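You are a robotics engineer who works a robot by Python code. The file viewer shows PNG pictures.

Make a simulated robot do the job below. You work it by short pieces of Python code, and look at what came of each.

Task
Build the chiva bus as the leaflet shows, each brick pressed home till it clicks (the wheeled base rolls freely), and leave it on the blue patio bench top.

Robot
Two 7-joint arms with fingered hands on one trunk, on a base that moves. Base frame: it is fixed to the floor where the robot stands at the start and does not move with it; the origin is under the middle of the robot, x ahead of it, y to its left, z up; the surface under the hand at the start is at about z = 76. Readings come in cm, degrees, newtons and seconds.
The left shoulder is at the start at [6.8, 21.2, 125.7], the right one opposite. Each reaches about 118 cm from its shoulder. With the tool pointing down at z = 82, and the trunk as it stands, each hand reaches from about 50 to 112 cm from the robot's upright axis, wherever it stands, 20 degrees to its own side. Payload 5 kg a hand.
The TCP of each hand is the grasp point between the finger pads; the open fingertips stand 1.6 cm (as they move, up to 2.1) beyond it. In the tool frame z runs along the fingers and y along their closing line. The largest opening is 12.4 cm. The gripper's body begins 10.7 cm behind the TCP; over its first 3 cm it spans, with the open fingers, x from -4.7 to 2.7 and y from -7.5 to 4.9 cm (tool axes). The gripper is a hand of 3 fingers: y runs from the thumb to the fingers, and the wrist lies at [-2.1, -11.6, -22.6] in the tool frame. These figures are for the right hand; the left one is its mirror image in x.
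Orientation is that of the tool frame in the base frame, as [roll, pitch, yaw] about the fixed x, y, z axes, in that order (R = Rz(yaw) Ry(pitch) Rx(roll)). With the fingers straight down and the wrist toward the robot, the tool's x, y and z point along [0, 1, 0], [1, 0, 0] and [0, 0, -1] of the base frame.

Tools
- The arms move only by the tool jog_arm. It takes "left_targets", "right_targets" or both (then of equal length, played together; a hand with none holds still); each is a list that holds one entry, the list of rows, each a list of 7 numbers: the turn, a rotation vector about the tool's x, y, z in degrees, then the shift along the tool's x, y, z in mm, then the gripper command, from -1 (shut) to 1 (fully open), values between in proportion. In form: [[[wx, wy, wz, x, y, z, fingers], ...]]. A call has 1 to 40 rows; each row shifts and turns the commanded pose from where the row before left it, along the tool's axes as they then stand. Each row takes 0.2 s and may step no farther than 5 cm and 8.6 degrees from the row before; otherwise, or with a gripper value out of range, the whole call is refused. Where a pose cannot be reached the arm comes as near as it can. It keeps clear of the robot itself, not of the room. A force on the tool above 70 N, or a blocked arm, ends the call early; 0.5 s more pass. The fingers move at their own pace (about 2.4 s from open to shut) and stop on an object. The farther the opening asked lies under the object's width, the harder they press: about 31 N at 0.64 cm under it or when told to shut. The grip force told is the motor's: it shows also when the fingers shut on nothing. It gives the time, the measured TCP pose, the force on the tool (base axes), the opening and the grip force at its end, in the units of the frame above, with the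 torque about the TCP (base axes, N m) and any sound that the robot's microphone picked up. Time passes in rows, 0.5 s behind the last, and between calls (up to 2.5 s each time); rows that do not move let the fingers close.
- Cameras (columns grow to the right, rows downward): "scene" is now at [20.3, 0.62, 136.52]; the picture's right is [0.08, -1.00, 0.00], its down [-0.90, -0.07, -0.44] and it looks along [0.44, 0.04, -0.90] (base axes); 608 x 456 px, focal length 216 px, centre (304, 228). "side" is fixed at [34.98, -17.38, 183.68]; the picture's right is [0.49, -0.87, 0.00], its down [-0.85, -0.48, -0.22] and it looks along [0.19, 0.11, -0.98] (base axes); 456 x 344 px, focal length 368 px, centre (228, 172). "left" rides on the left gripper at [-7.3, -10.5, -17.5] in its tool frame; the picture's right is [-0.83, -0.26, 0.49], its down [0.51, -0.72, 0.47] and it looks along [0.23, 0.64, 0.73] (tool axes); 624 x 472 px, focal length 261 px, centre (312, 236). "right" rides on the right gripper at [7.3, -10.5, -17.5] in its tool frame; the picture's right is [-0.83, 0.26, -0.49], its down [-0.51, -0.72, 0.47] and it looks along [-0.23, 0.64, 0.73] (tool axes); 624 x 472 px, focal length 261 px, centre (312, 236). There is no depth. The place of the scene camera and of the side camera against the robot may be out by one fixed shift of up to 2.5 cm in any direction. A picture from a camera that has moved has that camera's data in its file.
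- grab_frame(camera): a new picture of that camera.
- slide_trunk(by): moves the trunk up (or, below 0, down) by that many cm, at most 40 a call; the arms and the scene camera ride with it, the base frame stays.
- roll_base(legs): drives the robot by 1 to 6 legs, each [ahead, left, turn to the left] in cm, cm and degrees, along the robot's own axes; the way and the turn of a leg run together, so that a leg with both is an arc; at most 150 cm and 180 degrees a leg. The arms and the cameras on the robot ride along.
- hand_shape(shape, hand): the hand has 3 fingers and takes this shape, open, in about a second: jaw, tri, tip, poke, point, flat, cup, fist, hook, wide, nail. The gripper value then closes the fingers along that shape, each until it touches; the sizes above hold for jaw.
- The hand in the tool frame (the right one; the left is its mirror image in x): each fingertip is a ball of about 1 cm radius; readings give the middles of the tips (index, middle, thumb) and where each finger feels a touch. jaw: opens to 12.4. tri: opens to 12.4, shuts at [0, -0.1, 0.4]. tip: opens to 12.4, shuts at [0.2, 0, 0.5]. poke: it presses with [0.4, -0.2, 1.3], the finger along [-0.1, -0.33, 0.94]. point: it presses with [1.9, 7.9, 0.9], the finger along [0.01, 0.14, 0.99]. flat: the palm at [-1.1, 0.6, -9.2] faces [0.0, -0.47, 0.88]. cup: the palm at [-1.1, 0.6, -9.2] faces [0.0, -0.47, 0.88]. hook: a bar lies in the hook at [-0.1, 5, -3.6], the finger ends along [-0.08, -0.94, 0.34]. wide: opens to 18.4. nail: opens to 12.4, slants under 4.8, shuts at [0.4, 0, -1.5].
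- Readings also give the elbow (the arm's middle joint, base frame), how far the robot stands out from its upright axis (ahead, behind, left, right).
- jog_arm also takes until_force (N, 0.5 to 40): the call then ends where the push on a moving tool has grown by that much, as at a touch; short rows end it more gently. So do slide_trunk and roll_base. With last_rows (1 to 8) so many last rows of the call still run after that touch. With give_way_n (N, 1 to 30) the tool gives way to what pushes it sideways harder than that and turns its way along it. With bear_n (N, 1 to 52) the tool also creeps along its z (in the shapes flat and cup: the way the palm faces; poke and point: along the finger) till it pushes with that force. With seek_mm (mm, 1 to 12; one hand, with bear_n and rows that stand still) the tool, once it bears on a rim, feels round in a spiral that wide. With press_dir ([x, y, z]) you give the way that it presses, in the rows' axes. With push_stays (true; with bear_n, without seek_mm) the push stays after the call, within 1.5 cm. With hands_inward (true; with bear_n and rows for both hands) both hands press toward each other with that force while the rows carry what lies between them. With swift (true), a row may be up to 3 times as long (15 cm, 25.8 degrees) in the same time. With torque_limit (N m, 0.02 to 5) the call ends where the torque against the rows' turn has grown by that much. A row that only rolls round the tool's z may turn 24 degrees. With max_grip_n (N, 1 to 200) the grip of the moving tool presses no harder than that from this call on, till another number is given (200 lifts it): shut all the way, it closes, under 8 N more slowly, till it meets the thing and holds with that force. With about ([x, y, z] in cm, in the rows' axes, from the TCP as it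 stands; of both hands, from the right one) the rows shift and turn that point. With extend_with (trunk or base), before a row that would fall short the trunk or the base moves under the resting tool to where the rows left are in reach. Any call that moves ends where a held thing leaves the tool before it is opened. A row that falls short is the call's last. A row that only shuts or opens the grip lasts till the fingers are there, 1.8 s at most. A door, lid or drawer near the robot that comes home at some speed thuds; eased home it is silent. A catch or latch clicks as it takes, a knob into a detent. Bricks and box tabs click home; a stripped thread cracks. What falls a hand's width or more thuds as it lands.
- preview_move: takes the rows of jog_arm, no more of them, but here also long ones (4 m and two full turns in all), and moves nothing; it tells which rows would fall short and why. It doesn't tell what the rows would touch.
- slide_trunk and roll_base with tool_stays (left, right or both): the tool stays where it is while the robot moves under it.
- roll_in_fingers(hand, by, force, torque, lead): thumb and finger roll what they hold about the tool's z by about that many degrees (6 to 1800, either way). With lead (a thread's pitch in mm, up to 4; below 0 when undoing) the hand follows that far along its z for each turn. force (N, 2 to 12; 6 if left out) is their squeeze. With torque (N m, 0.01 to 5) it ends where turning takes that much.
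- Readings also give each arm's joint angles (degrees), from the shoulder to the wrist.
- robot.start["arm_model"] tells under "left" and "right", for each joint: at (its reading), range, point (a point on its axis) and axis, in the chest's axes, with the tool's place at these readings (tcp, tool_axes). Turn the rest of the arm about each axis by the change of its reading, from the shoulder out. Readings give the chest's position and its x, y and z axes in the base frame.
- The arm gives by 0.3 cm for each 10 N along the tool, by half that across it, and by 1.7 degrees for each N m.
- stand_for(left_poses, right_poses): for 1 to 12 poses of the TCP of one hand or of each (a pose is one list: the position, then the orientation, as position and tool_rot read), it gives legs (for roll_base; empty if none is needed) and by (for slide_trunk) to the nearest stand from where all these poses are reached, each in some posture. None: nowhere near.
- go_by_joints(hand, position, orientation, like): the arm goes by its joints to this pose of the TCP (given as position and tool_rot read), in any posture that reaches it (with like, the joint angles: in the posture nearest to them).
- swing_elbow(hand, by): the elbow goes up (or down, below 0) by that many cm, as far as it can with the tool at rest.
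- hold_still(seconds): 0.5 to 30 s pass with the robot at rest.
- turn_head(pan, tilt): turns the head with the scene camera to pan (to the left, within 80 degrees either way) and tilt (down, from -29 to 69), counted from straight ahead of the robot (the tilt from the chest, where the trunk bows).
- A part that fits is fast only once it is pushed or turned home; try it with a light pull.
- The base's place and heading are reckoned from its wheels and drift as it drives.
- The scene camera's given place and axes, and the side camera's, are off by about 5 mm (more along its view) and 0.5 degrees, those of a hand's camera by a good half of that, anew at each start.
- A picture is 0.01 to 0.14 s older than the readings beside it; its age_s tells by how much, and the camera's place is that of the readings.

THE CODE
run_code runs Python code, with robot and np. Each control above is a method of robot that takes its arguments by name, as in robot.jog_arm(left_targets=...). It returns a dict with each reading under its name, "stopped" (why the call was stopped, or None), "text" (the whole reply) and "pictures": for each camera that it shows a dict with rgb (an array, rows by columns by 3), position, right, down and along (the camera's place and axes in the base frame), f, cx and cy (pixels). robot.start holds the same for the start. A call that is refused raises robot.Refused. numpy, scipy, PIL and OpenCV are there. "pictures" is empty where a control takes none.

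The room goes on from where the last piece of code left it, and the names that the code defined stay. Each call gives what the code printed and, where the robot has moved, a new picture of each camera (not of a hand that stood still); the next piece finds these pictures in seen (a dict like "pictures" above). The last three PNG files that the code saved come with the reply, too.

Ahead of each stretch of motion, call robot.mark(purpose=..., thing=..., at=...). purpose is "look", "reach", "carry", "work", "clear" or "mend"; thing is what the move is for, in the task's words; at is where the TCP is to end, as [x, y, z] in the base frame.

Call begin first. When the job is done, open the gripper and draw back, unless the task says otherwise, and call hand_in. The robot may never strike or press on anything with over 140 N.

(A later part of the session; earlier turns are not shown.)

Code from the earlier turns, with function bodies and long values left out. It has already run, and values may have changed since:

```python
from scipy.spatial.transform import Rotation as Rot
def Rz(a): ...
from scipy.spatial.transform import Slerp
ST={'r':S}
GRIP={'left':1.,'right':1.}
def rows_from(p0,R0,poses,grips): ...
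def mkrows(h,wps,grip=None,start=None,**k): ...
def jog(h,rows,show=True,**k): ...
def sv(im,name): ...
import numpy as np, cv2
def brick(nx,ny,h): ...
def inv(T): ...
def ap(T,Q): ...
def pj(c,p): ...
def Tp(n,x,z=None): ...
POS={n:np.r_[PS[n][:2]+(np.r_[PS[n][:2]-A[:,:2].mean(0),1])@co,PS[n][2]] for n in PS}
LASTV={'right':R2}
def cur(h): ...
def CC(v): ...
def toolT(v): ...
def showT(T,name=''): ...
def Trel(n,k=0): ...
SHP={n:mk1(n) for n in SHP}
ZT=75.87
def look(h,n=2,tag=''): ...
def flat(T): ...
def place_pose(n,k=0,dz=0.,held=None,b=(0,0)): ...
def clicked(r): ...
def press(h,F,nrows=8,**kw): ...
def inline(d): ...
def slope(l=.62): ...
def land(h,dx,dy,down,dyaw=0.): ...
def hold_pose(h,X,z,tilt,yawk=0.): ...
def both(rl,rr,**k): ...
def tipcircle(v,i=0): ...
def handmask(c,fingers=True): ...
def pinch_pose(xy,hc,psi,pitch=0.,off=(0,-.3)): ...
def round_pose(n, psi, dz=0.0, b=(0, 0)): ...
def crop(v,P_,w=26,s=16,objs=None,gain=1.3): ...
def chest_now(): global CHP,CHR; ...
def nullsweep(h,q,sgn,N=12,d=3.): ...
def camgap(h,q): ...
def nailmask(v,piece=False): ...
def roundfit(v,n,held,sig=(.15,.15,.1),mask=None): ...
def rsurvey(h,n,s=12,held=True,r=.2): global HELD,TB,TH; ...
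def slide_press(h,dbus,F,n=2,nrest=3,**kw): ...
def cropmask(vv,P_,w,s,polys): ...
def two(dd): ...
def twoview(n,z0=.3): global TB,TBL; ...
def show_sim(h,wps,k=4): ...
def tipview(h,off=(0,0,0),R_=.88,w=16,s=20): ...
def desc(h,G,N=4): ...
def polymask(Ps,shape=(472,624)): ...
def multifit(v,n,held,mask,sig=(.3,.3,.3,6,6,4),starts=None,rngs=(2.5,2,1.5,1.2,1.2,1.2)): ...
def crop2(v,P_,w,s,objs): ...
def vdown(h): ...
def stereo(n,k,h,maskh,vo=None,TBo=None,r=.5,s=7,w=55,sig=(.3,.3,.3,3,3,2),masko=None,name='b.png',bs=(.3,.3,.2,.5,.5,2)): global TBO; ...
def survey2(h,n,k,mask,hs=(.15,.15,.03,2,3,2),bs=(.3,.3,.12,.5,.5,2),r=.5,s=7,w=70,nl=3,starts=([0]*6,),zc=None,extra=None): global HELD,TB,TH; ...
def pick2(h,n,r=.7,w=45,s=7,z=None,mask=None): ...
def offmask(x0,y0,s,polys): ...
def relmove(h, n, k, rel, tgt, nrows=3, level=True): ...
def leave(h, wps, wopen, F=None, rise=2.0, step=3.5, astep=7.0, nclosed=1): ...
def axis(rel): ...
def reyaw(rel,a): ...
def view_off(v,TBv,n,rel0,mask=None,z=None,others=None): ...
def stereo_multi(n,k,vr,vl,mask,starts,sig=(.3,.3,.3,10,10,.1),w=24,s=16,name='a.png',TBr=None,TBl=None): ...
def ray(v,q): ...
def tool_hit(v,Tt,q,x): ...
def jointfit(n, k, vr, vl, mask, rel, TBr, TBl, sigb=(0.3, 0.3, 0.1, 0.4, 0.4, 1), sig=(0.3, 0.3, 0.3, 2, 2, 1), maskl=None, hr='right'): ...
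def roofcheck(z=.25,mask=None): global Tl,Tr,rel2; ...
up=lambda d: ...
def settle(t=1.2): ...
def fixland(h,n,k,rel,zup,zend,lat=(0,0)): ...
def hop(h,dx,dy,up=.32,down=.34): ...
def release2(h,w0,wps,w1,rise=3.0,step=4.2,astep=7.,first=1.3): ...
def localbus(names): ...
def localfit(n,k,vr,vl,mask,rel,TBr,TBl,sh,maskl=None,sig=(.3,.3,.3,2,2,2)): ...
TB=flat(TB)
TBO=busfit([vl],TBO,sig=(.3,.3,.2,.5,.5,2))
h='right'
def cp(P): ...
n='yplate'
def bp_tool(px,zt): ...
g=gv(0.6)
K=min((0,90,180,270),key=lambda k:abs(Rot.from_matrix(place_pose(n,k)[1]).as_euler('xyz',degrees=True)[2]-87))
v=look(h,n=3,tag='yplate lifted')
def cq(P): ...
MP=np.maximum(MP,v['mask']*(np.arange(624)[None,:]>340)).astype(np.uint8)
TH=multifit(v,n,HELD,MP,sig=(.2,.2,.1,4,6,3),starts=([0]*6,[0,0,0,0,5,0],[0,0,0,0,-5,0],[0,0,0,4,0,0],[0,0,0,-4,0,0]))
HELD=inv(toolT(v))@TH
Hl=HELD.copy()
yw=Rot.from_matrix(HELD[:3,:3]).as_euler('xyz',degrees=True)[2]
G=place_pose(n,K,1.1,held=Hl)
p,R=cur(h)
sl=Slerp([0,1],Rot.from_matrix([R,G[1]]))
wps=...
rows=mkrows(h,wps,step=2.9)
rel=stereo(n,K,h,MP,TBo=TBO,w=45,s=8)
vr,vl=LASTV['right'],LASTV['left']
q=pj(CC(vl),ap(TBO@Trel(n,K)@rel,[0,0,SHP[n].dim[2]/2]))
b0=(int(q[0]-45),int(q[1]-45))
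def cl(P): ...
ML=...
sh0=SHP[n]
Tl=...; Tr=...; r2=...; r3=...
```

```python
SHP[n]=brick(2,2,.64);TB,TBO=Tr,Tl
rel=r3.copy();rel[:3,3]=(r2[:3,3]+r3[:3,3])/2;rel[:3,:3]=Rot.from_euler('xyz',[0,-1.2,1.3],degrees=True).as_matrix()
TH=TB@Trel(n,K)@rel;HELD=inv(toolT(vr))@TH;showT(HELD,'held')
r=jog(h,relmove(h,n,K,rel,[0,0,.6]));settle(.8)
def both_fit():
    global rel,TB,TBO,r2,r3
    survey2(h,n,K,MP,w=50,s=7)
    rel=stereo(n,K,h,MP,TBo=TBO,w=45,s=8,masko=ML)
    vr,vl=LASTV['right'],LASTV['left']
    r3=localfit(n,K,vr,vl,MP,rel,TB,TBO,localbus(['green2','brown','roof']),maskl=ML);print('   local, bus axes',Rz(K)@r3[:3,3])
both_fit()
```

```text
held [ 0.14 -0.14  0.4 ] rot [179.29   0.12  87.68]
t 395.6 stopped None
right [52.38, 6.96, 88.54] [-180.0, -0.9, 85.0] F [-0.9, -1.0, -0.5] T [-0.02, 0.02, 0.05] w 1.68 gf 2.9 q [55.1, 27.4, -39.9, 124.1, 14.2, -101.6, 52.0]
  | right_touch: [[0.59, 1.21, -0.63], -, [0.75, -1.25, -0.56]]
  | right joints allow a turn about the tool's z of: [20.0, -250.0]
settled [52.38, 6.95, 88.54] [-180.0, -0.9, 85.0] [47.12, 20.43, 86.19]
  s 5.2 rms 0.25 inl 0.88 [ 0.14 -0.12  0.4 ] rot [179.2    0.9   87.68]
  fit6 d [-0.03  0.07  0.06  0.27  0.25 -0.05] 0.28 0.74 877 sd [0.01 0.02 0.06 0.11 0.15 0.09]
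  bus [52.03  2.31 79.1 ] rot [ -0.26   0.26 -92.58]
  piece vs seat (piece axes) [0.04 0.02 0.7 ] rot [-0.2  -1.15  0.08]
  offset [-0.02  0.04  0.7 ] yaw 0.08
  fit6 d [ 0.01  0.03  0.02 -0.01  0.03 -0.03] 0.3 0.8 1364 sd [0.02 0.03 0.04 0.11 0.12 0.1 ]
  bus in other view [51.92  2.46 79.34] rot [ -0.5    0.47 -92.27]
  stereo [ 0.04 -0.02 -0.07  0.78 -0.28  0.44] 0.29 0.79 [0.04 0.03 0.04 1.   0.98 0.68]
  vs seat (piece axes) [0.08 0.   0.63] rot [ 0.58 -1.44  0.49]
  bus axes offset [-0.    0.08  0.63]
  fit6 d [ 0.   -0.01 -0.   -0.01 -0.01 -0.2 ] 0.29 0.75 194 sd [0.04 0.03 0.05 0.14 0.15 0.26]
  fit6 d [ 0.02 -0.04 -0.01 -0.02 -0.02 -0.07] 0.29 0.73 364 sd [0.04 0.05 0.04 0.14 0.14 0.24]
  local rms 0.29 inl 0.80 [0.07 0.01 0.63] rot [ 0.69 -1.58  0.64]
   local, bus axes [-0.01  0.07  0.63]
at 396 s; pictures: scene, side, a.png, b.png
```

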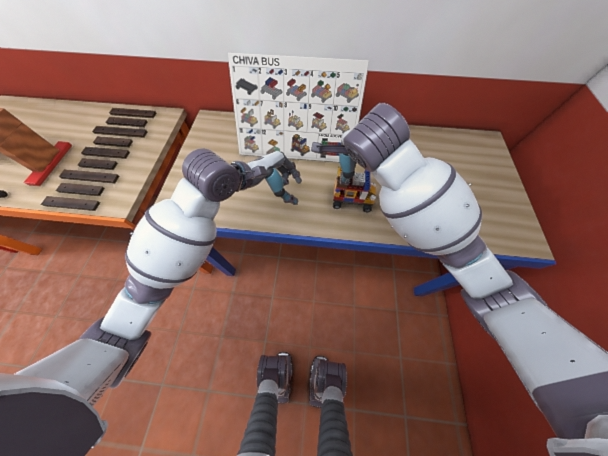

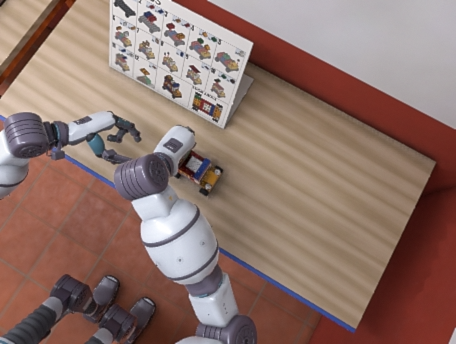

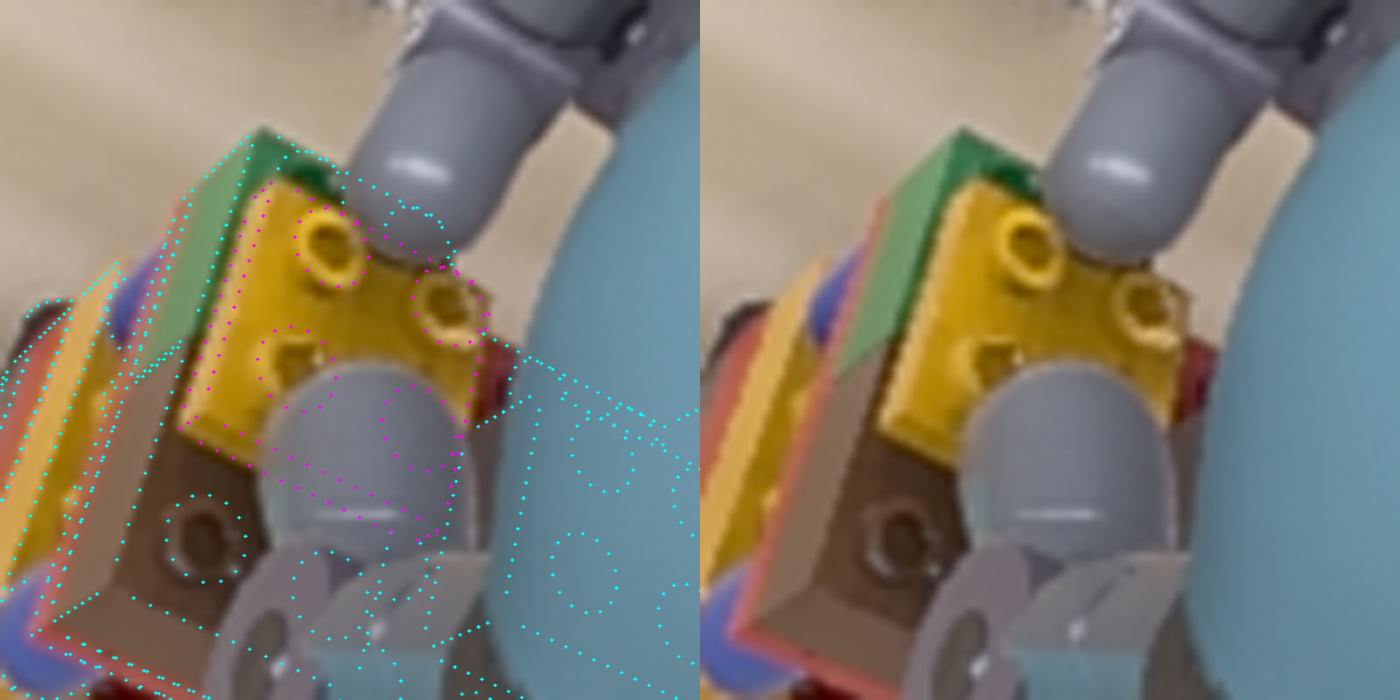

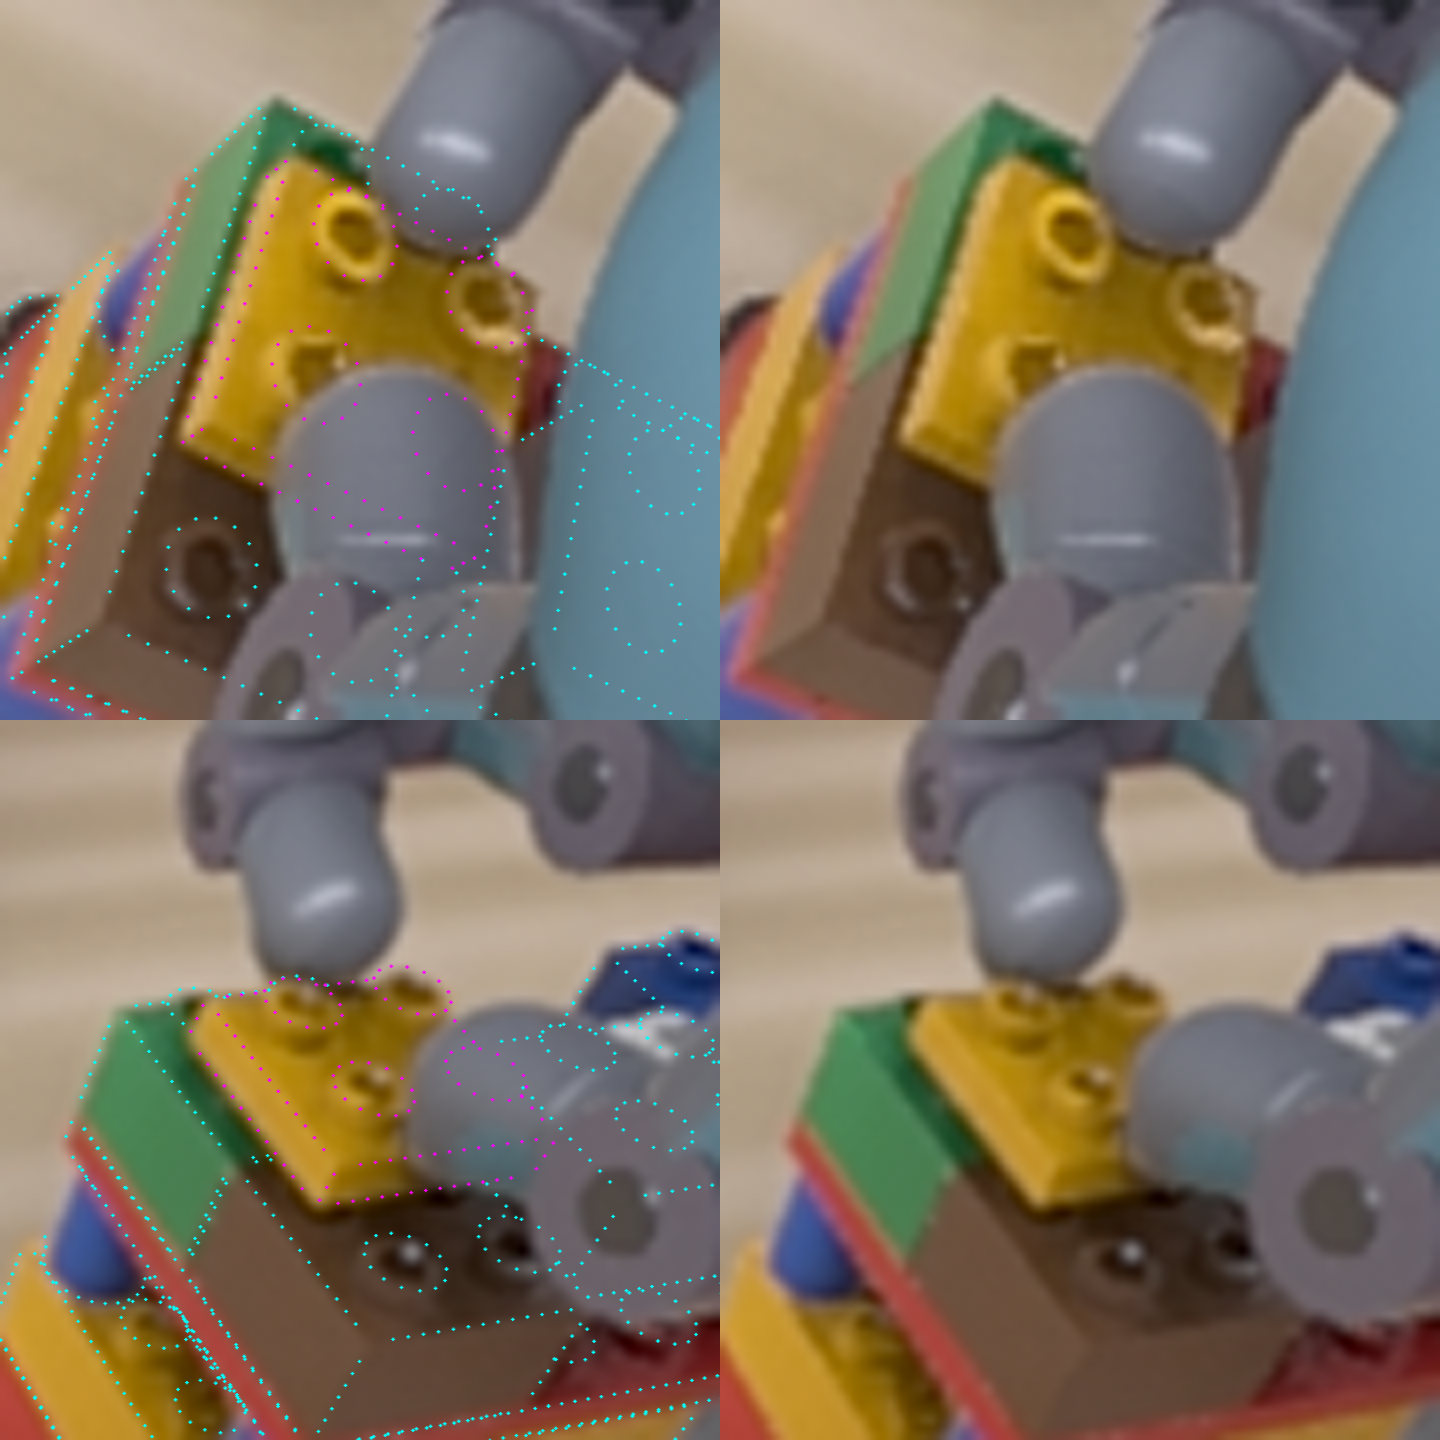

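```python
r=land(h,0.,-.085,.33,-.3)
both_fit()
```

```text
t 397.3 stopped None
right [52.29, 6.94, 88.0] [-180.0, -0.9, 84.5] F [0.4, -0.4, 0.0] T [0.0, 0.01, -0.04] w 1.7 gf 3.0 q [54.8, 27.2, -40.1, 124.1, 13.6, -101.6, 52.5]
  | right_touch: [[0.62, 1.25, -0.71], -, [0.69, -1.28, -0.61]]
  | right joints allow a turn about the tool's z of: [20.0, -250.0]
  s 4.8 rms 0.26 inl 0.87 [ 0.13 -0.12  0.4 ] rot [178.99   0.91  87.68]
  fit6 d [ 0.    0.04 -0.08  0.27  0.2   0.04] 0.28 0.75 823 sd [0.02 0.02 0.06 0.12 0.17 0.09]
  bus [51.93  2.25 79.02] rot [ -0.21   0.26 -92.54]
  piece vs seat (piece axes) [-0.05  0.08  0.32] rot [-0.43 -1.1  -0.48]
  offset [-0.08 -0.05  0.32] yaw -0.48
  fit6 d [ 0.02  0.    0.   -0.08 -0.03 -0.03] 0.3 0.8 1383 sd [0.02 0.03 0.04 0.11 0.12 0.1 ]
  bus in other view [51.92  2.44 79.34] rot [ -0.46   0.4  -92.3 ]
  stereo [-0.04  0.02  0.06  0.65 -0.01  0.6 ] 0.29 0.8 [0.04 0.03 0.04 1.07 0.99 0.68]
  vs seat (piece axes) [-0.09  0.11  0.38] rot [ 0.22 -1.11  0.11]
  bus axes offset [-0.11 -0.09  0.38]
  fit6 d [-0.   -0.01 -0.   -0.01 -0.   -0.24] 0.32 0.77 184 sd [0.05 0.03 0.05 0.14 0.15 0.28]
  fit6 d [ 0.02 -0.05 -0.01 -0.02 -0.   -0.05] 0.33 0.66 384 sd [0.04 0.05 0.04 0.14 0.14 0.24]
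  local rms 0.29 inl 0.80 [-0.1   0.12  0.37] rot [ 0.34 -1.15  0.28]
   local, bus axes [-0.12 -0.1   0.37]
at 397 s; pictures: scene, right, side, a.png, b.png
```

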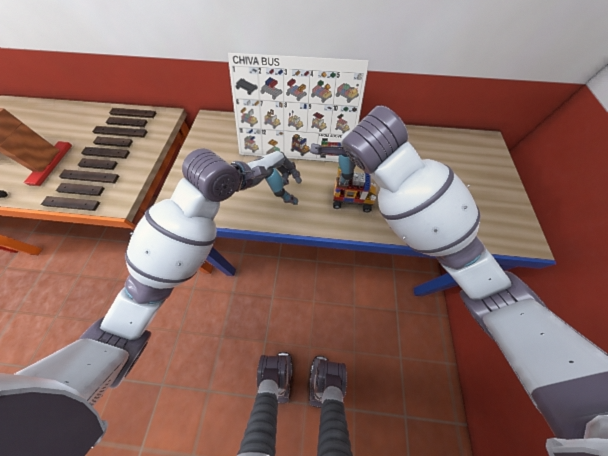

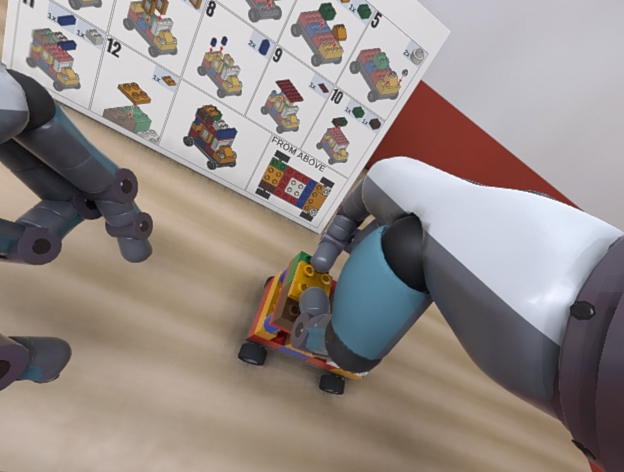

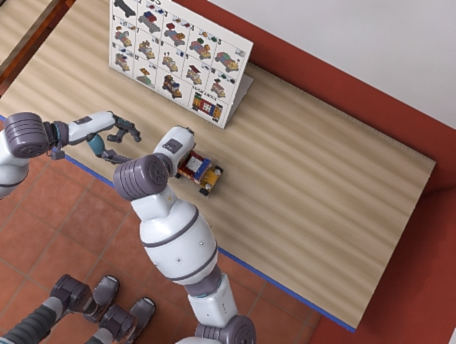

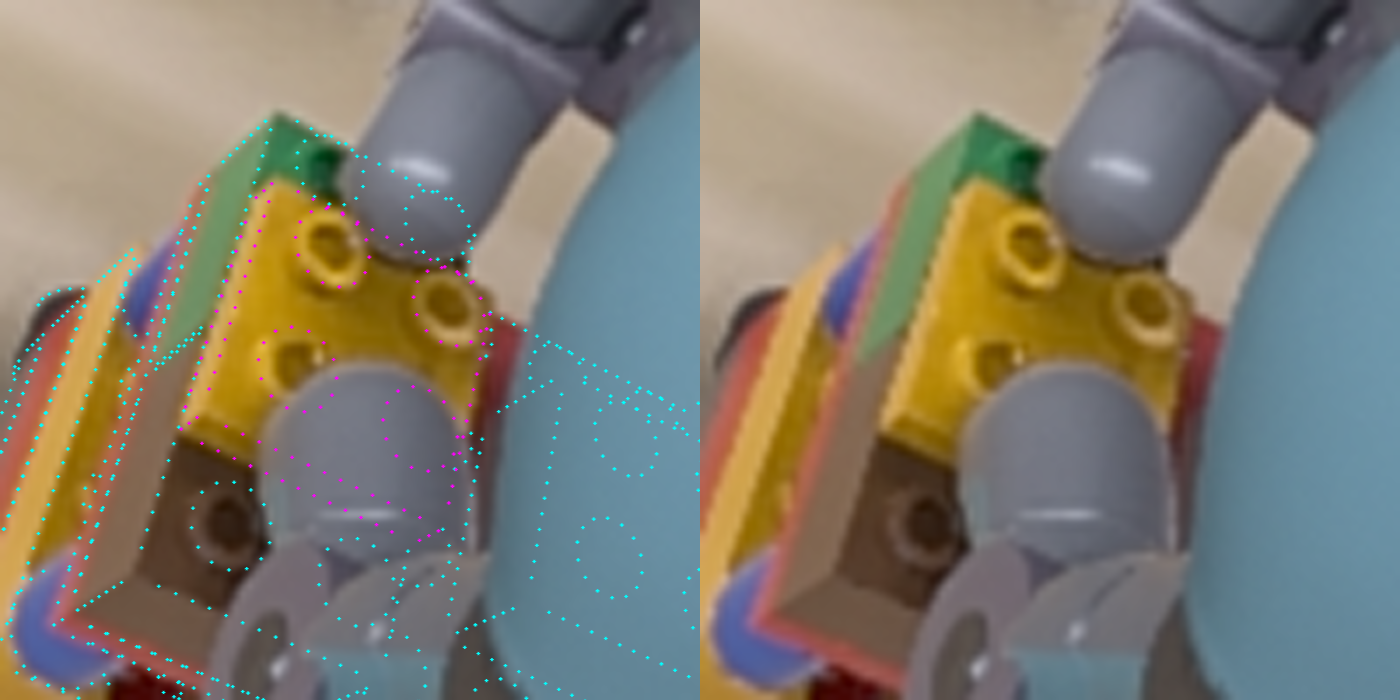

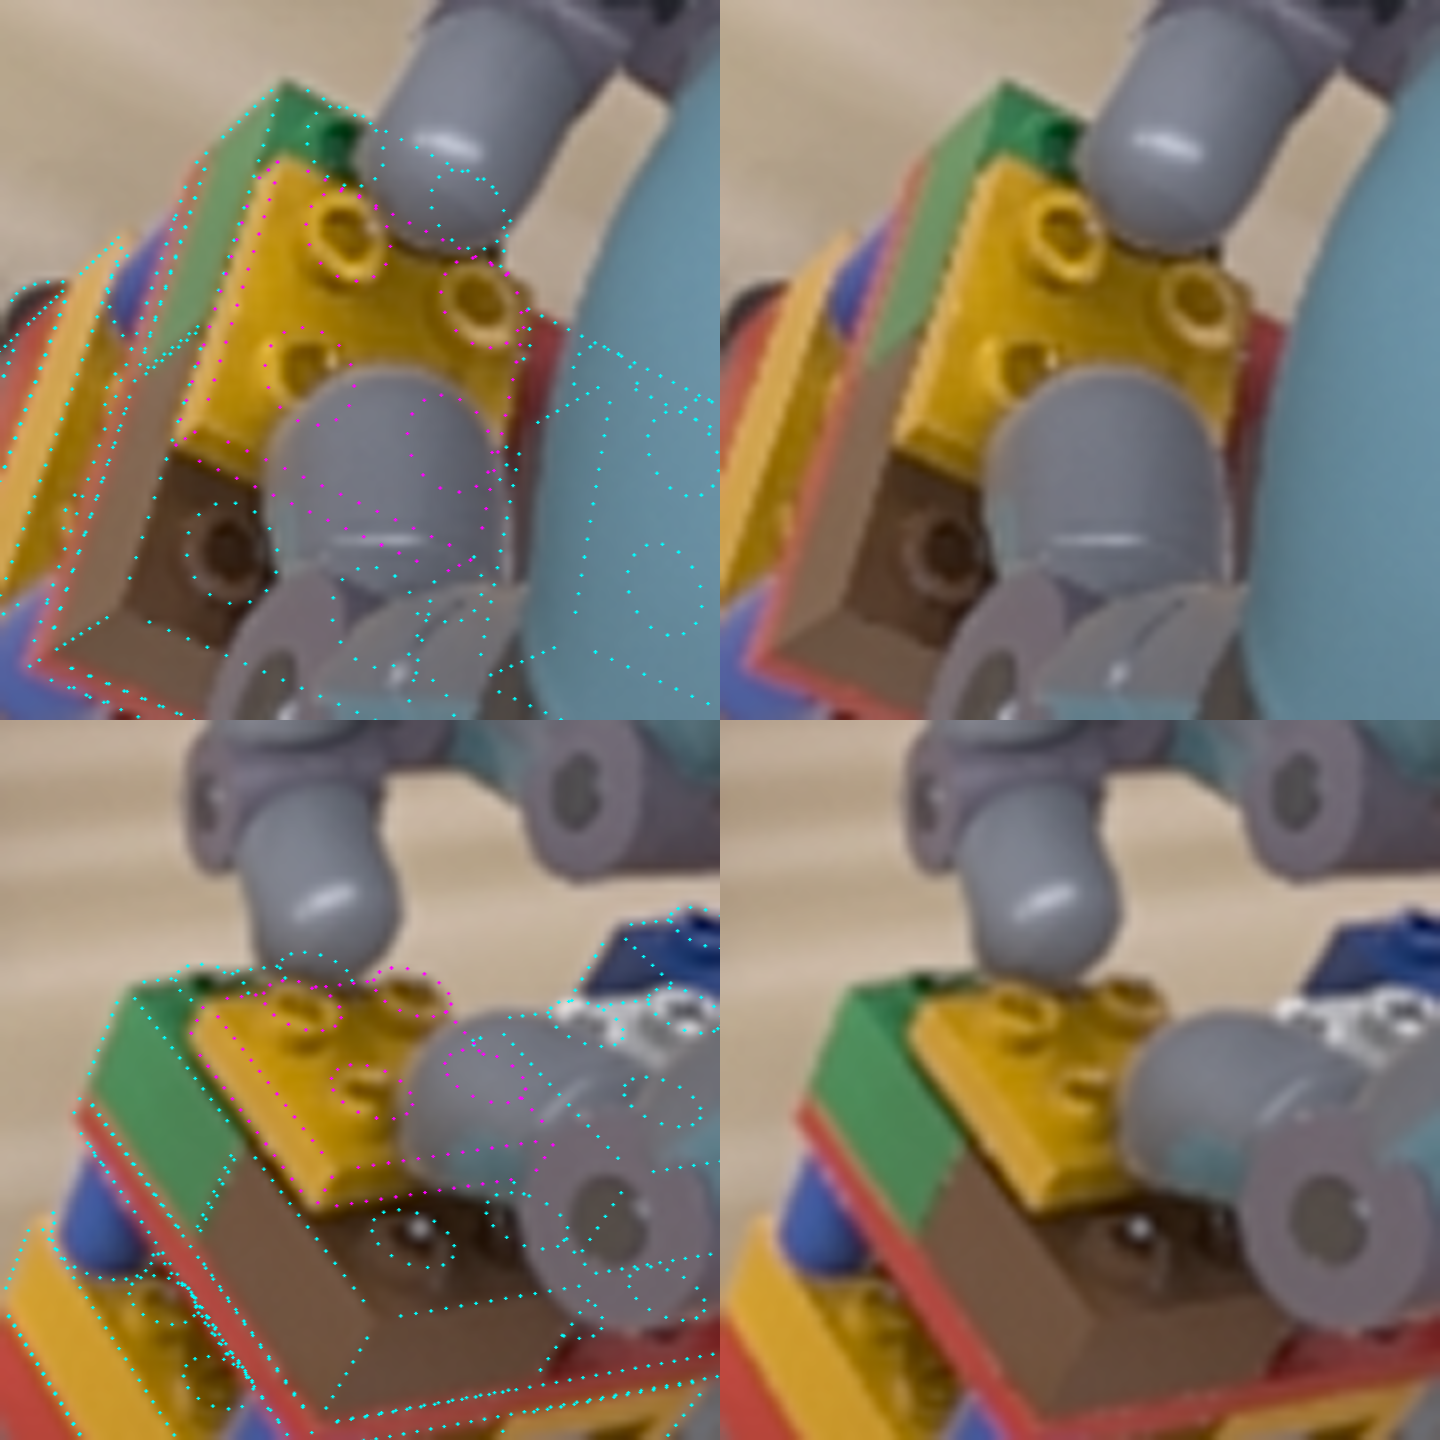

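```python
robot.mark(purpose='work',thing='yellow 2x2 plate',at=[52.33,6.9,87.6])
p,R=cur(h);e=flat(TB)[:3,:3]@[.07,.055,0]
rows=rows_from(p,R,[(p+e,R)],[GRIP[h]])+[[0,0,0,0,0,0,GRIP[h]]]*3
r=jog(h,rows,bear_n=3.5,press_dir=vdown(h));print('CLICK' if clicked(r) else 'no click')
both_fit()
```

```text
t 398.6 stopped None
right [52.32, 6.85, 88.03] [-180.0, -1.0, 84.5] F [0.6, -0.1, 2.4] T [0.02, 0.0, 0.02] w 1.71 gf 7.4 q [54.7, 27.3, -40.0, 124.0, 13.6, -101.4, 52.4]
  | right_touch: [[0.66, 1.23, -0.59], -, [0.8, -1.35, -0.58]]
  | right joints allow a turn about the tool's z of: [20.0, -250.0]
no click
  s 4.7 rms 0.26 inl 0.95 [ 0.1 -0.1  0.4] rot [178.2    1.54  87.05]
  fit6 d [-0.05  0.03  0.01  0.36  0.3   0.02] 0.29 0.73 838 sd [0.02 0.02 0.06 0.11 0.16 0.09]
  bus [51.95  2.11 79.03] rot [ -0.31   0.35 -92.52]
  piece vs seat (piece axes) [0.02 0.07 0.31] rot [-1.18 -1.9   0.09]
  offset [-0.07  0.02  0.31] yaw 0.09
  fit6 d [ 0.02 -0.02 -0.02 -0.01  0.06  0.03] 0.3 0.81 1378 sd [0.02 0.03 0.04 0.11 0.12 0.1 ]
  bus in other view [51.92  2.32 79.32] rot [ -0.52   0.38 -92.27]
  stereo [-0.04  0.01  0.06 -0.17  0.63  0.19] 0.29 0.85 [0.04 0.03 0.04 1.03 0.98 0.65]
  vs seat (piece axes) [-0.02  0.09  0.36] rot [-1.35 -1.27  0.29]
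  bus axes offset [-0.09 -0.02  0.36]
  fit6 d [-0.   -0.01 -0.   -0.01 -0.   -0.2 ] 0.31 0.77 181 sd [0.05 0.03 0.05 0.14 0.15 0.27]
  fit6 d [ 0.01 -0.05 -0.01 -0.02 -0.01 -0.15] 0.3 0.69 377 sd [0.04 0.05 0.04 0.14 0.14 0.24]
  local rms 0.29 inl 0.85 [-0.03  0.09  0.35] rot [-1.47 -1.18  0.41]
   local, bus axes [-0.09 -0.03  0.35]
at 399 s; pictures: scene, side, a.png, b.png
```

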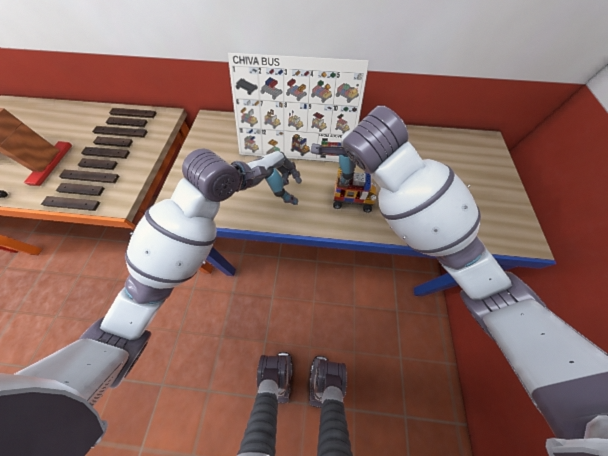

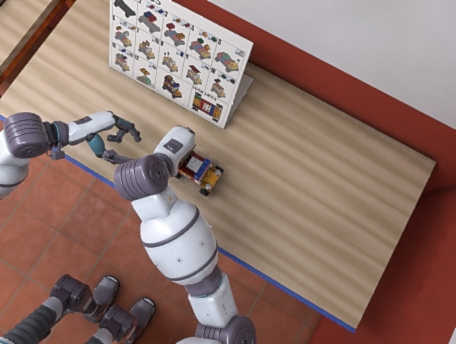

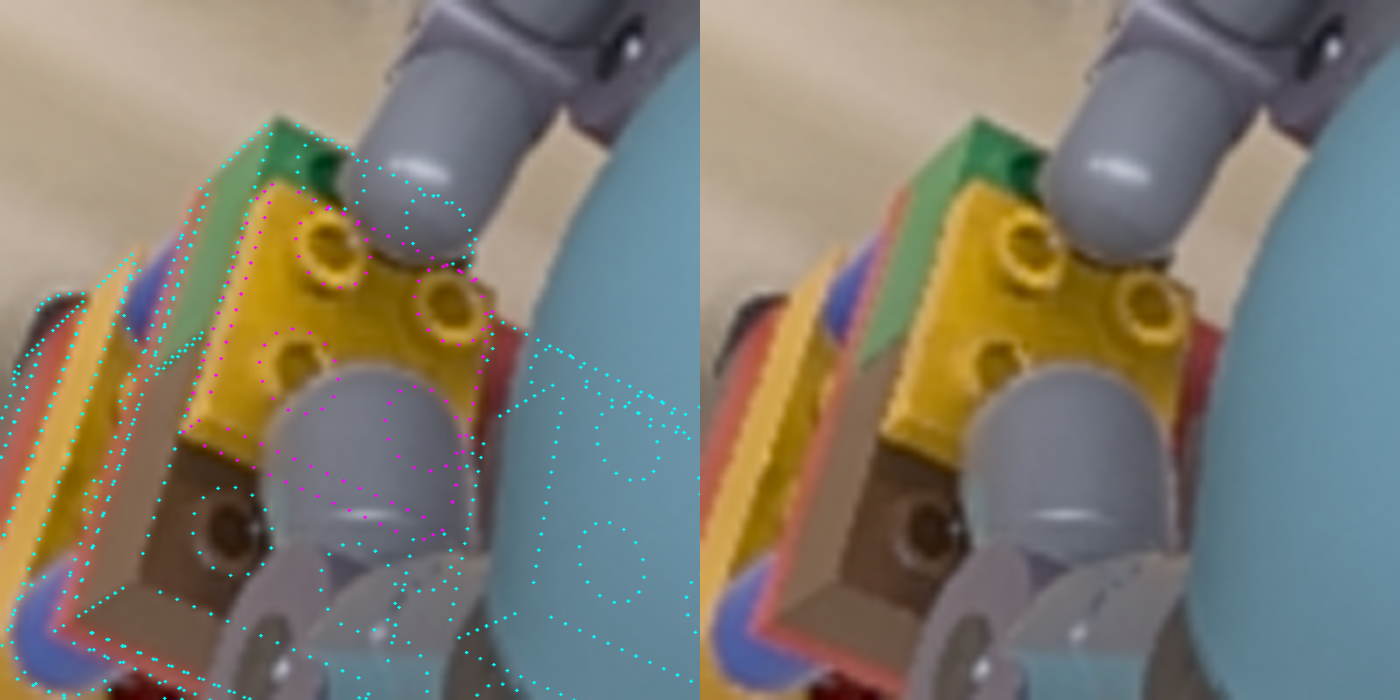

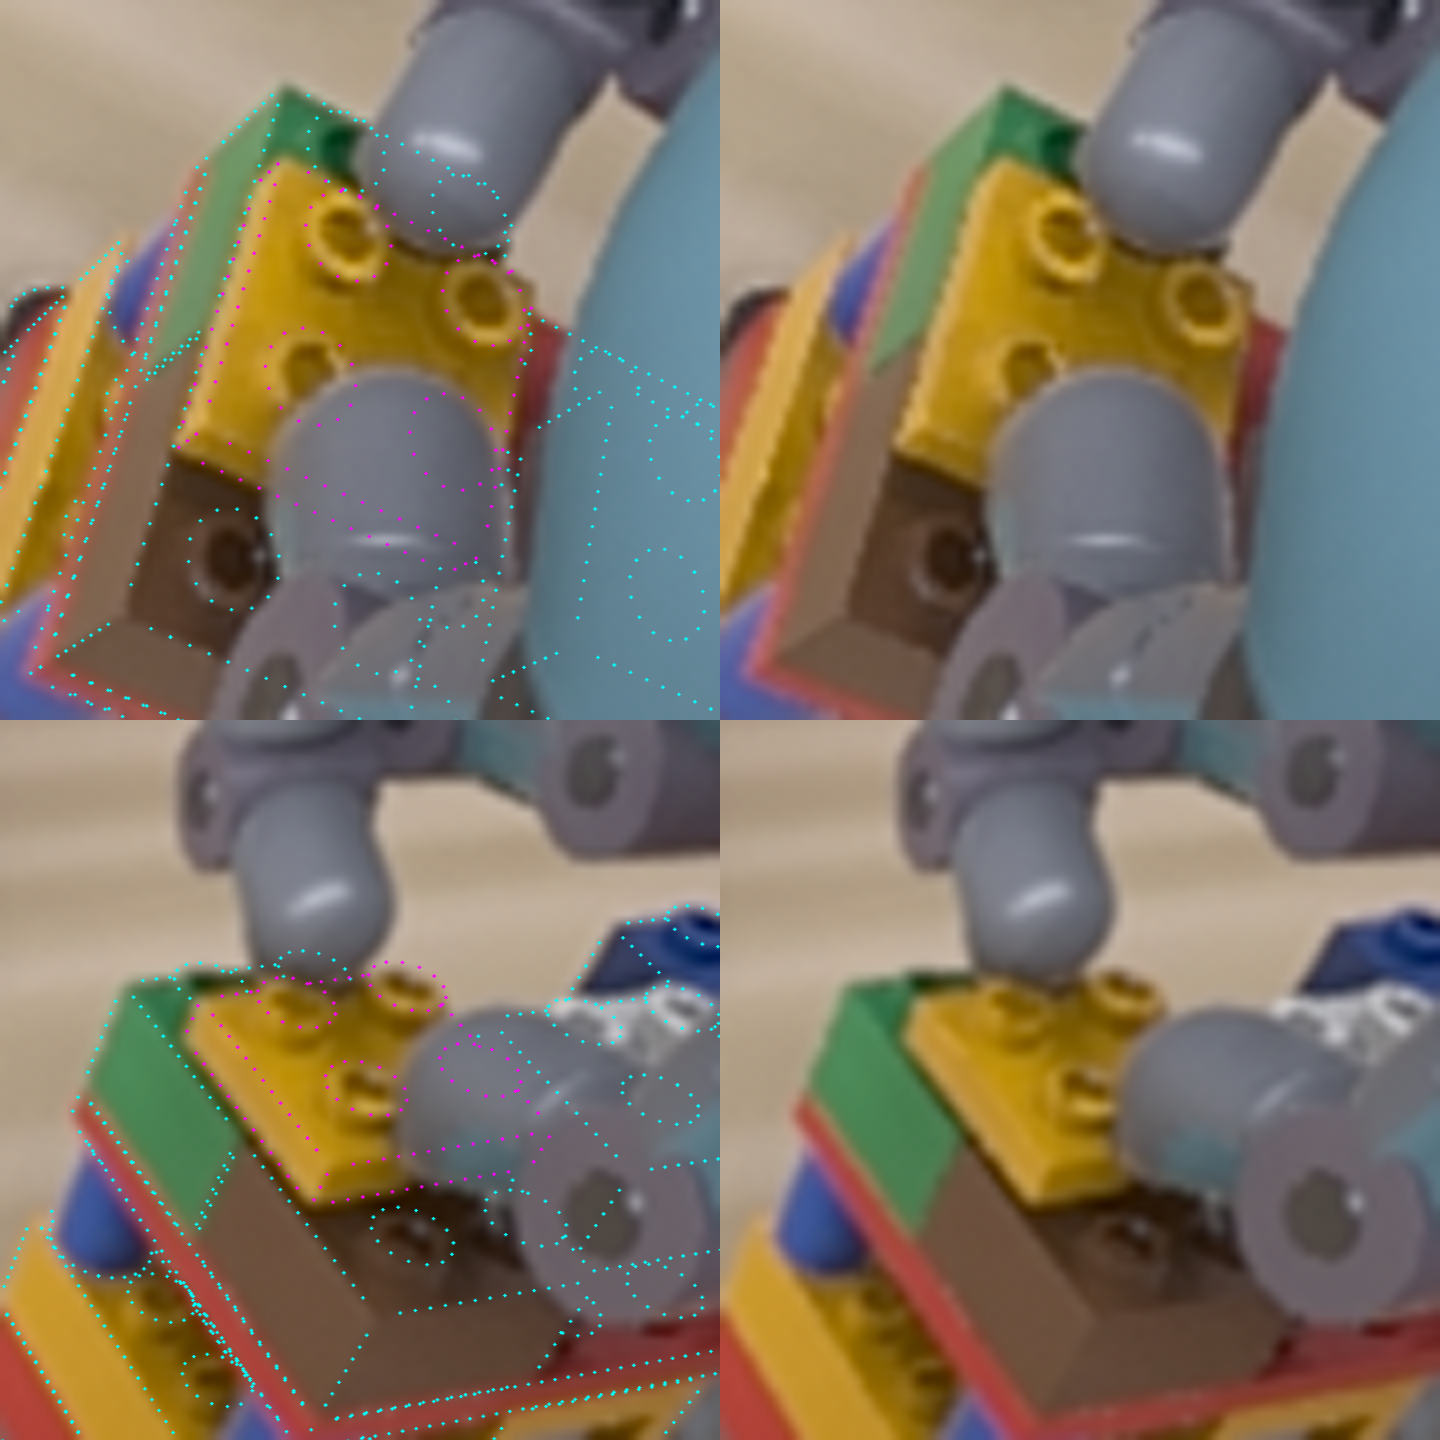

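```python
ok=press(h,16,9,press_dir=vdown(h))
both_fit()
```

```text
t 400.6 stopped None
right [52.43, 6.87, 87.98] [179.7, -1.2, 84.5] F [-0.8, -0.7, 15.6] T [0.1, 0.02, -0.01] w 1.9 gf 6.8 q [54.5, 27.3, -40.0, 123.9, 13.4, -100.9, 52.5]
  | right_touch: [[0.83, 1.19, -0.75], -, [0.51, -1.3, -0.59]]
  | right joints allow a turn about the tool's z of: [20.0, -250.0]
no click
  s 4.5 rms 0.27 inl 0.92 [ 0.06 -0.04  0.4 ] rot [177.83   0.69  86.83]
  fit6 d [-0.04  0.05  0.03  0.34  0.34  0.01] 0.29 0.75 837 sd [0.02 0.02 0.06 0.11 0.17 0.09]
  bus [51.96  2.21 79.05] rot [ -0.35   0.33 -92.52]
  piece vs seat (piece axes) [0.09 0.04 0.21] rot [-1.36 -1.35  0.3 ]
  offset [-0.04  0.09  0.21] yaw 0.30
  fit6 d [ 0.01 -0.01 -0.05  0.01  0.02 -0.04] 0.31 0.77 1374 sd [0.02 0.03 0.04 0.11 0.12 0.1 ]
  bus in other view [51.83  2.29 79.27] rot [ -0.53   0.39 -92.3 ]
  stereo [-0.09  0.04  0.13 -0.21  0.5  -0.02] 0.28 0.79 [0.04 0.03 0.04 1.04 0.96 0.66]
  vs seat (piece axes) [0.   0.08 0.35] rot [-1.57 -0.85  0.29]
  bus axes offset [-0.08  0.    0.35]
  fit6 d [ 0.03 -0.02 -0.   -0.01  0.   -0.14] 0.26 0.78 174 sd [0.05 0.03 0.05 0.14 0.15 0.26]
  fit6 d [ 0.01 -0.05 -0.01 -0.02  0.   -0.09] 0.3 0.65 382 sd [0.04 0.05 0.04 0.14 0.14 0.24]
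  local rms 0.29 inl 0.80 [-0.04  0.1   0.35] rot [-1.67 -0.61  0.47]
   local, bus axes [-0.1  -0.04  0.35]
at 401 s; pictures: scene, side, a.png, b.png
```

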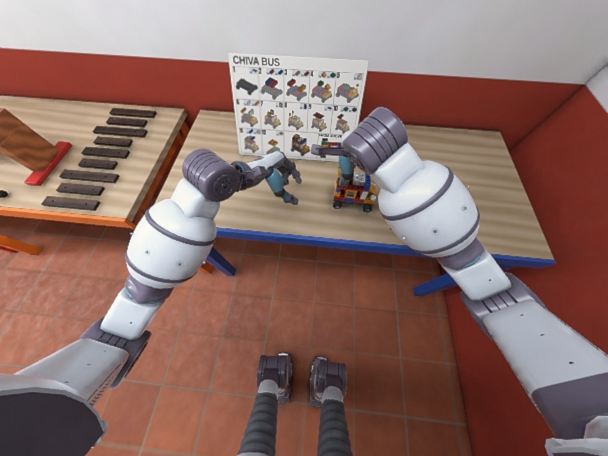

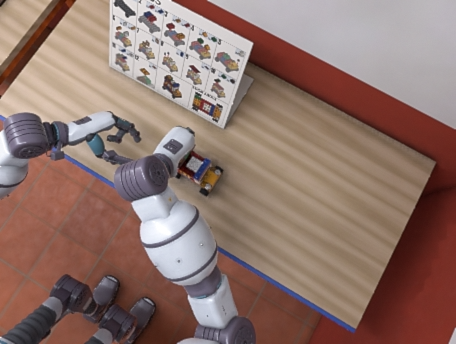

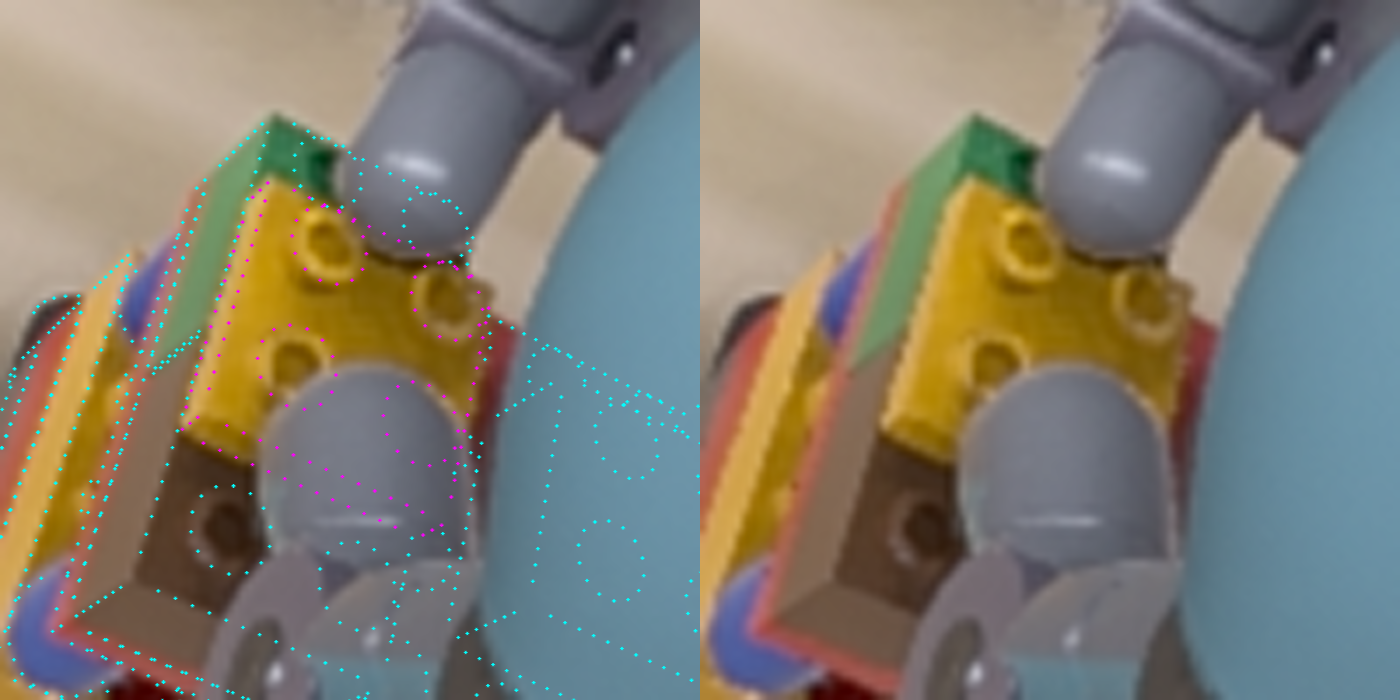

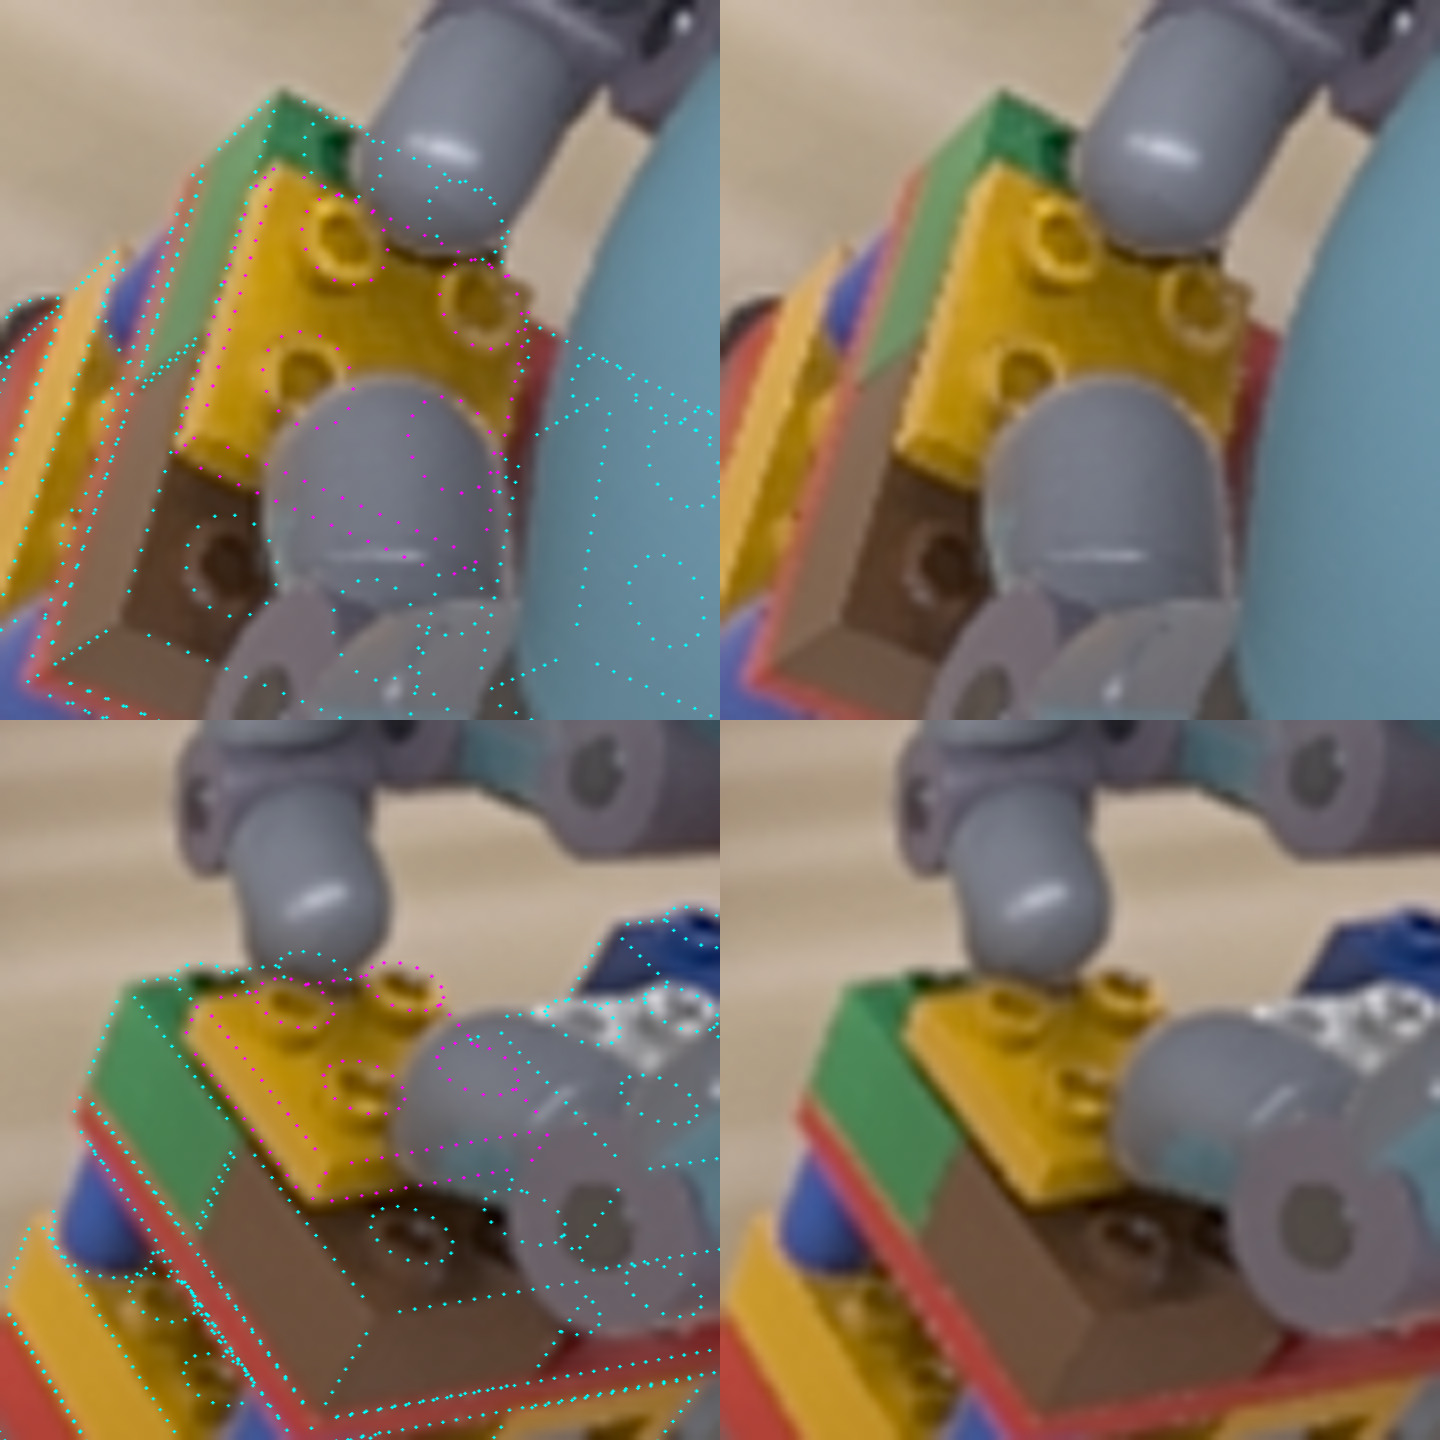

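```python
robot.mark(purpose='mend',thing='yellow 2x2 plate',at=[52.33,6.77,88.2])
F=ST['r']['right_force'][2];p,R=cur(h);e=flat(TB)[:3,:3]@[.09,0,0]
upv=R.T@[0,0,1.]
rows=[[0,0,0,*[float(a) for a in upv*.36*F*.6],g],[0,0,0,*[float(a) for a in upv*.36*F*.4],g],[0,0,0,*[float(a) for a in upv*1.8],g],[0,0,0,*[float(a) for a in R.T@e*10],g]]
r=jog(h,rows);settle(.6)
both_fit()
```

```text
t 401.8 stopped None
right [52.3, 6.81, 88.04] [180.0, -1.0, 84.7] F [-0.2, 0.0, -1.3] T [0.02, 0.01, -0.01] w 1.63 gf 3.3 q [54.6, 27.3, -39.8, 124.0, 13.7, -101.4, 52.2]
  | right_touch: [[0.65, 1.23, -0.59], -, [0.94, -1.35, -0.72]]
  | right joints allow a turn about the tool's z of: [20.0, -250.0]
settled [52.31, 6.81, 88.04] [-179.9, -1.0, 84.7] [47.24, 20.4, 86.09]
  s 4.7 rms 0.27 inl 0.93 [ 0.06 -0.1   0.4 ] rot [177.38   1.14  86.68]
  fit6 d [-0.07  0.07  0.03  0.85  0.4   0.05] 0.28 0.74 841 sd [0.01 0.02 0.06 0.12 0.16 0.09]
  bus [51.87  2.18 79.08] rot [ -0.44   0.84 -92.47]
  piece vs seat (piece axes) [ 0.05 -0.02  0.2 ] rot [-2.56 -1.5   0.53]
  offset [0.02 0.05 0.2 ] yaw 0.53
  fit6 d [-0.02  0.03  0.02  0.4   0.01 -0.  ] 0.31 0.78 1379 sd [0.02 0.03 0.04 0.11 0.12 0.1 ]
  bus in other view [51.95  2.3  79.29] rot [ -0.56   0.79 -92.31]
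  stereo [-0.04  0.02  0.05  0.14  0.81  0.08] 0.28 0.82 [0.04 0.03 0.04 1.06 1.02 0.68]
  vs seat (piece axes) [0.01 0.   0.25] rot [-2.42 -0.69  0.61]
  bus axes offset [-0.    0.01  0.25]
  fit6 d [ 0.01 -0.02  0.    0.   -0.01 -0.26] 0.29 0.79 176 sd [0.04 0.03 0.05 0.14 0.15 0.27]
  fit6 d [ 0.02 -0.05 -0.01 -0.01 -0.01 -0.09] 0.29 0.66 374 sd [0.04 0.05 0.04 0.14 0.14 0.24]
  local rms 0.29 inl 0.82 [-0.01  0.02  0.24] rot [-2.45 -0.52  0.8 ]
   local, bus axes [-0.02 -0.01  0.24]
at 402 s; pictures: scene, side, a.png, b.png
```

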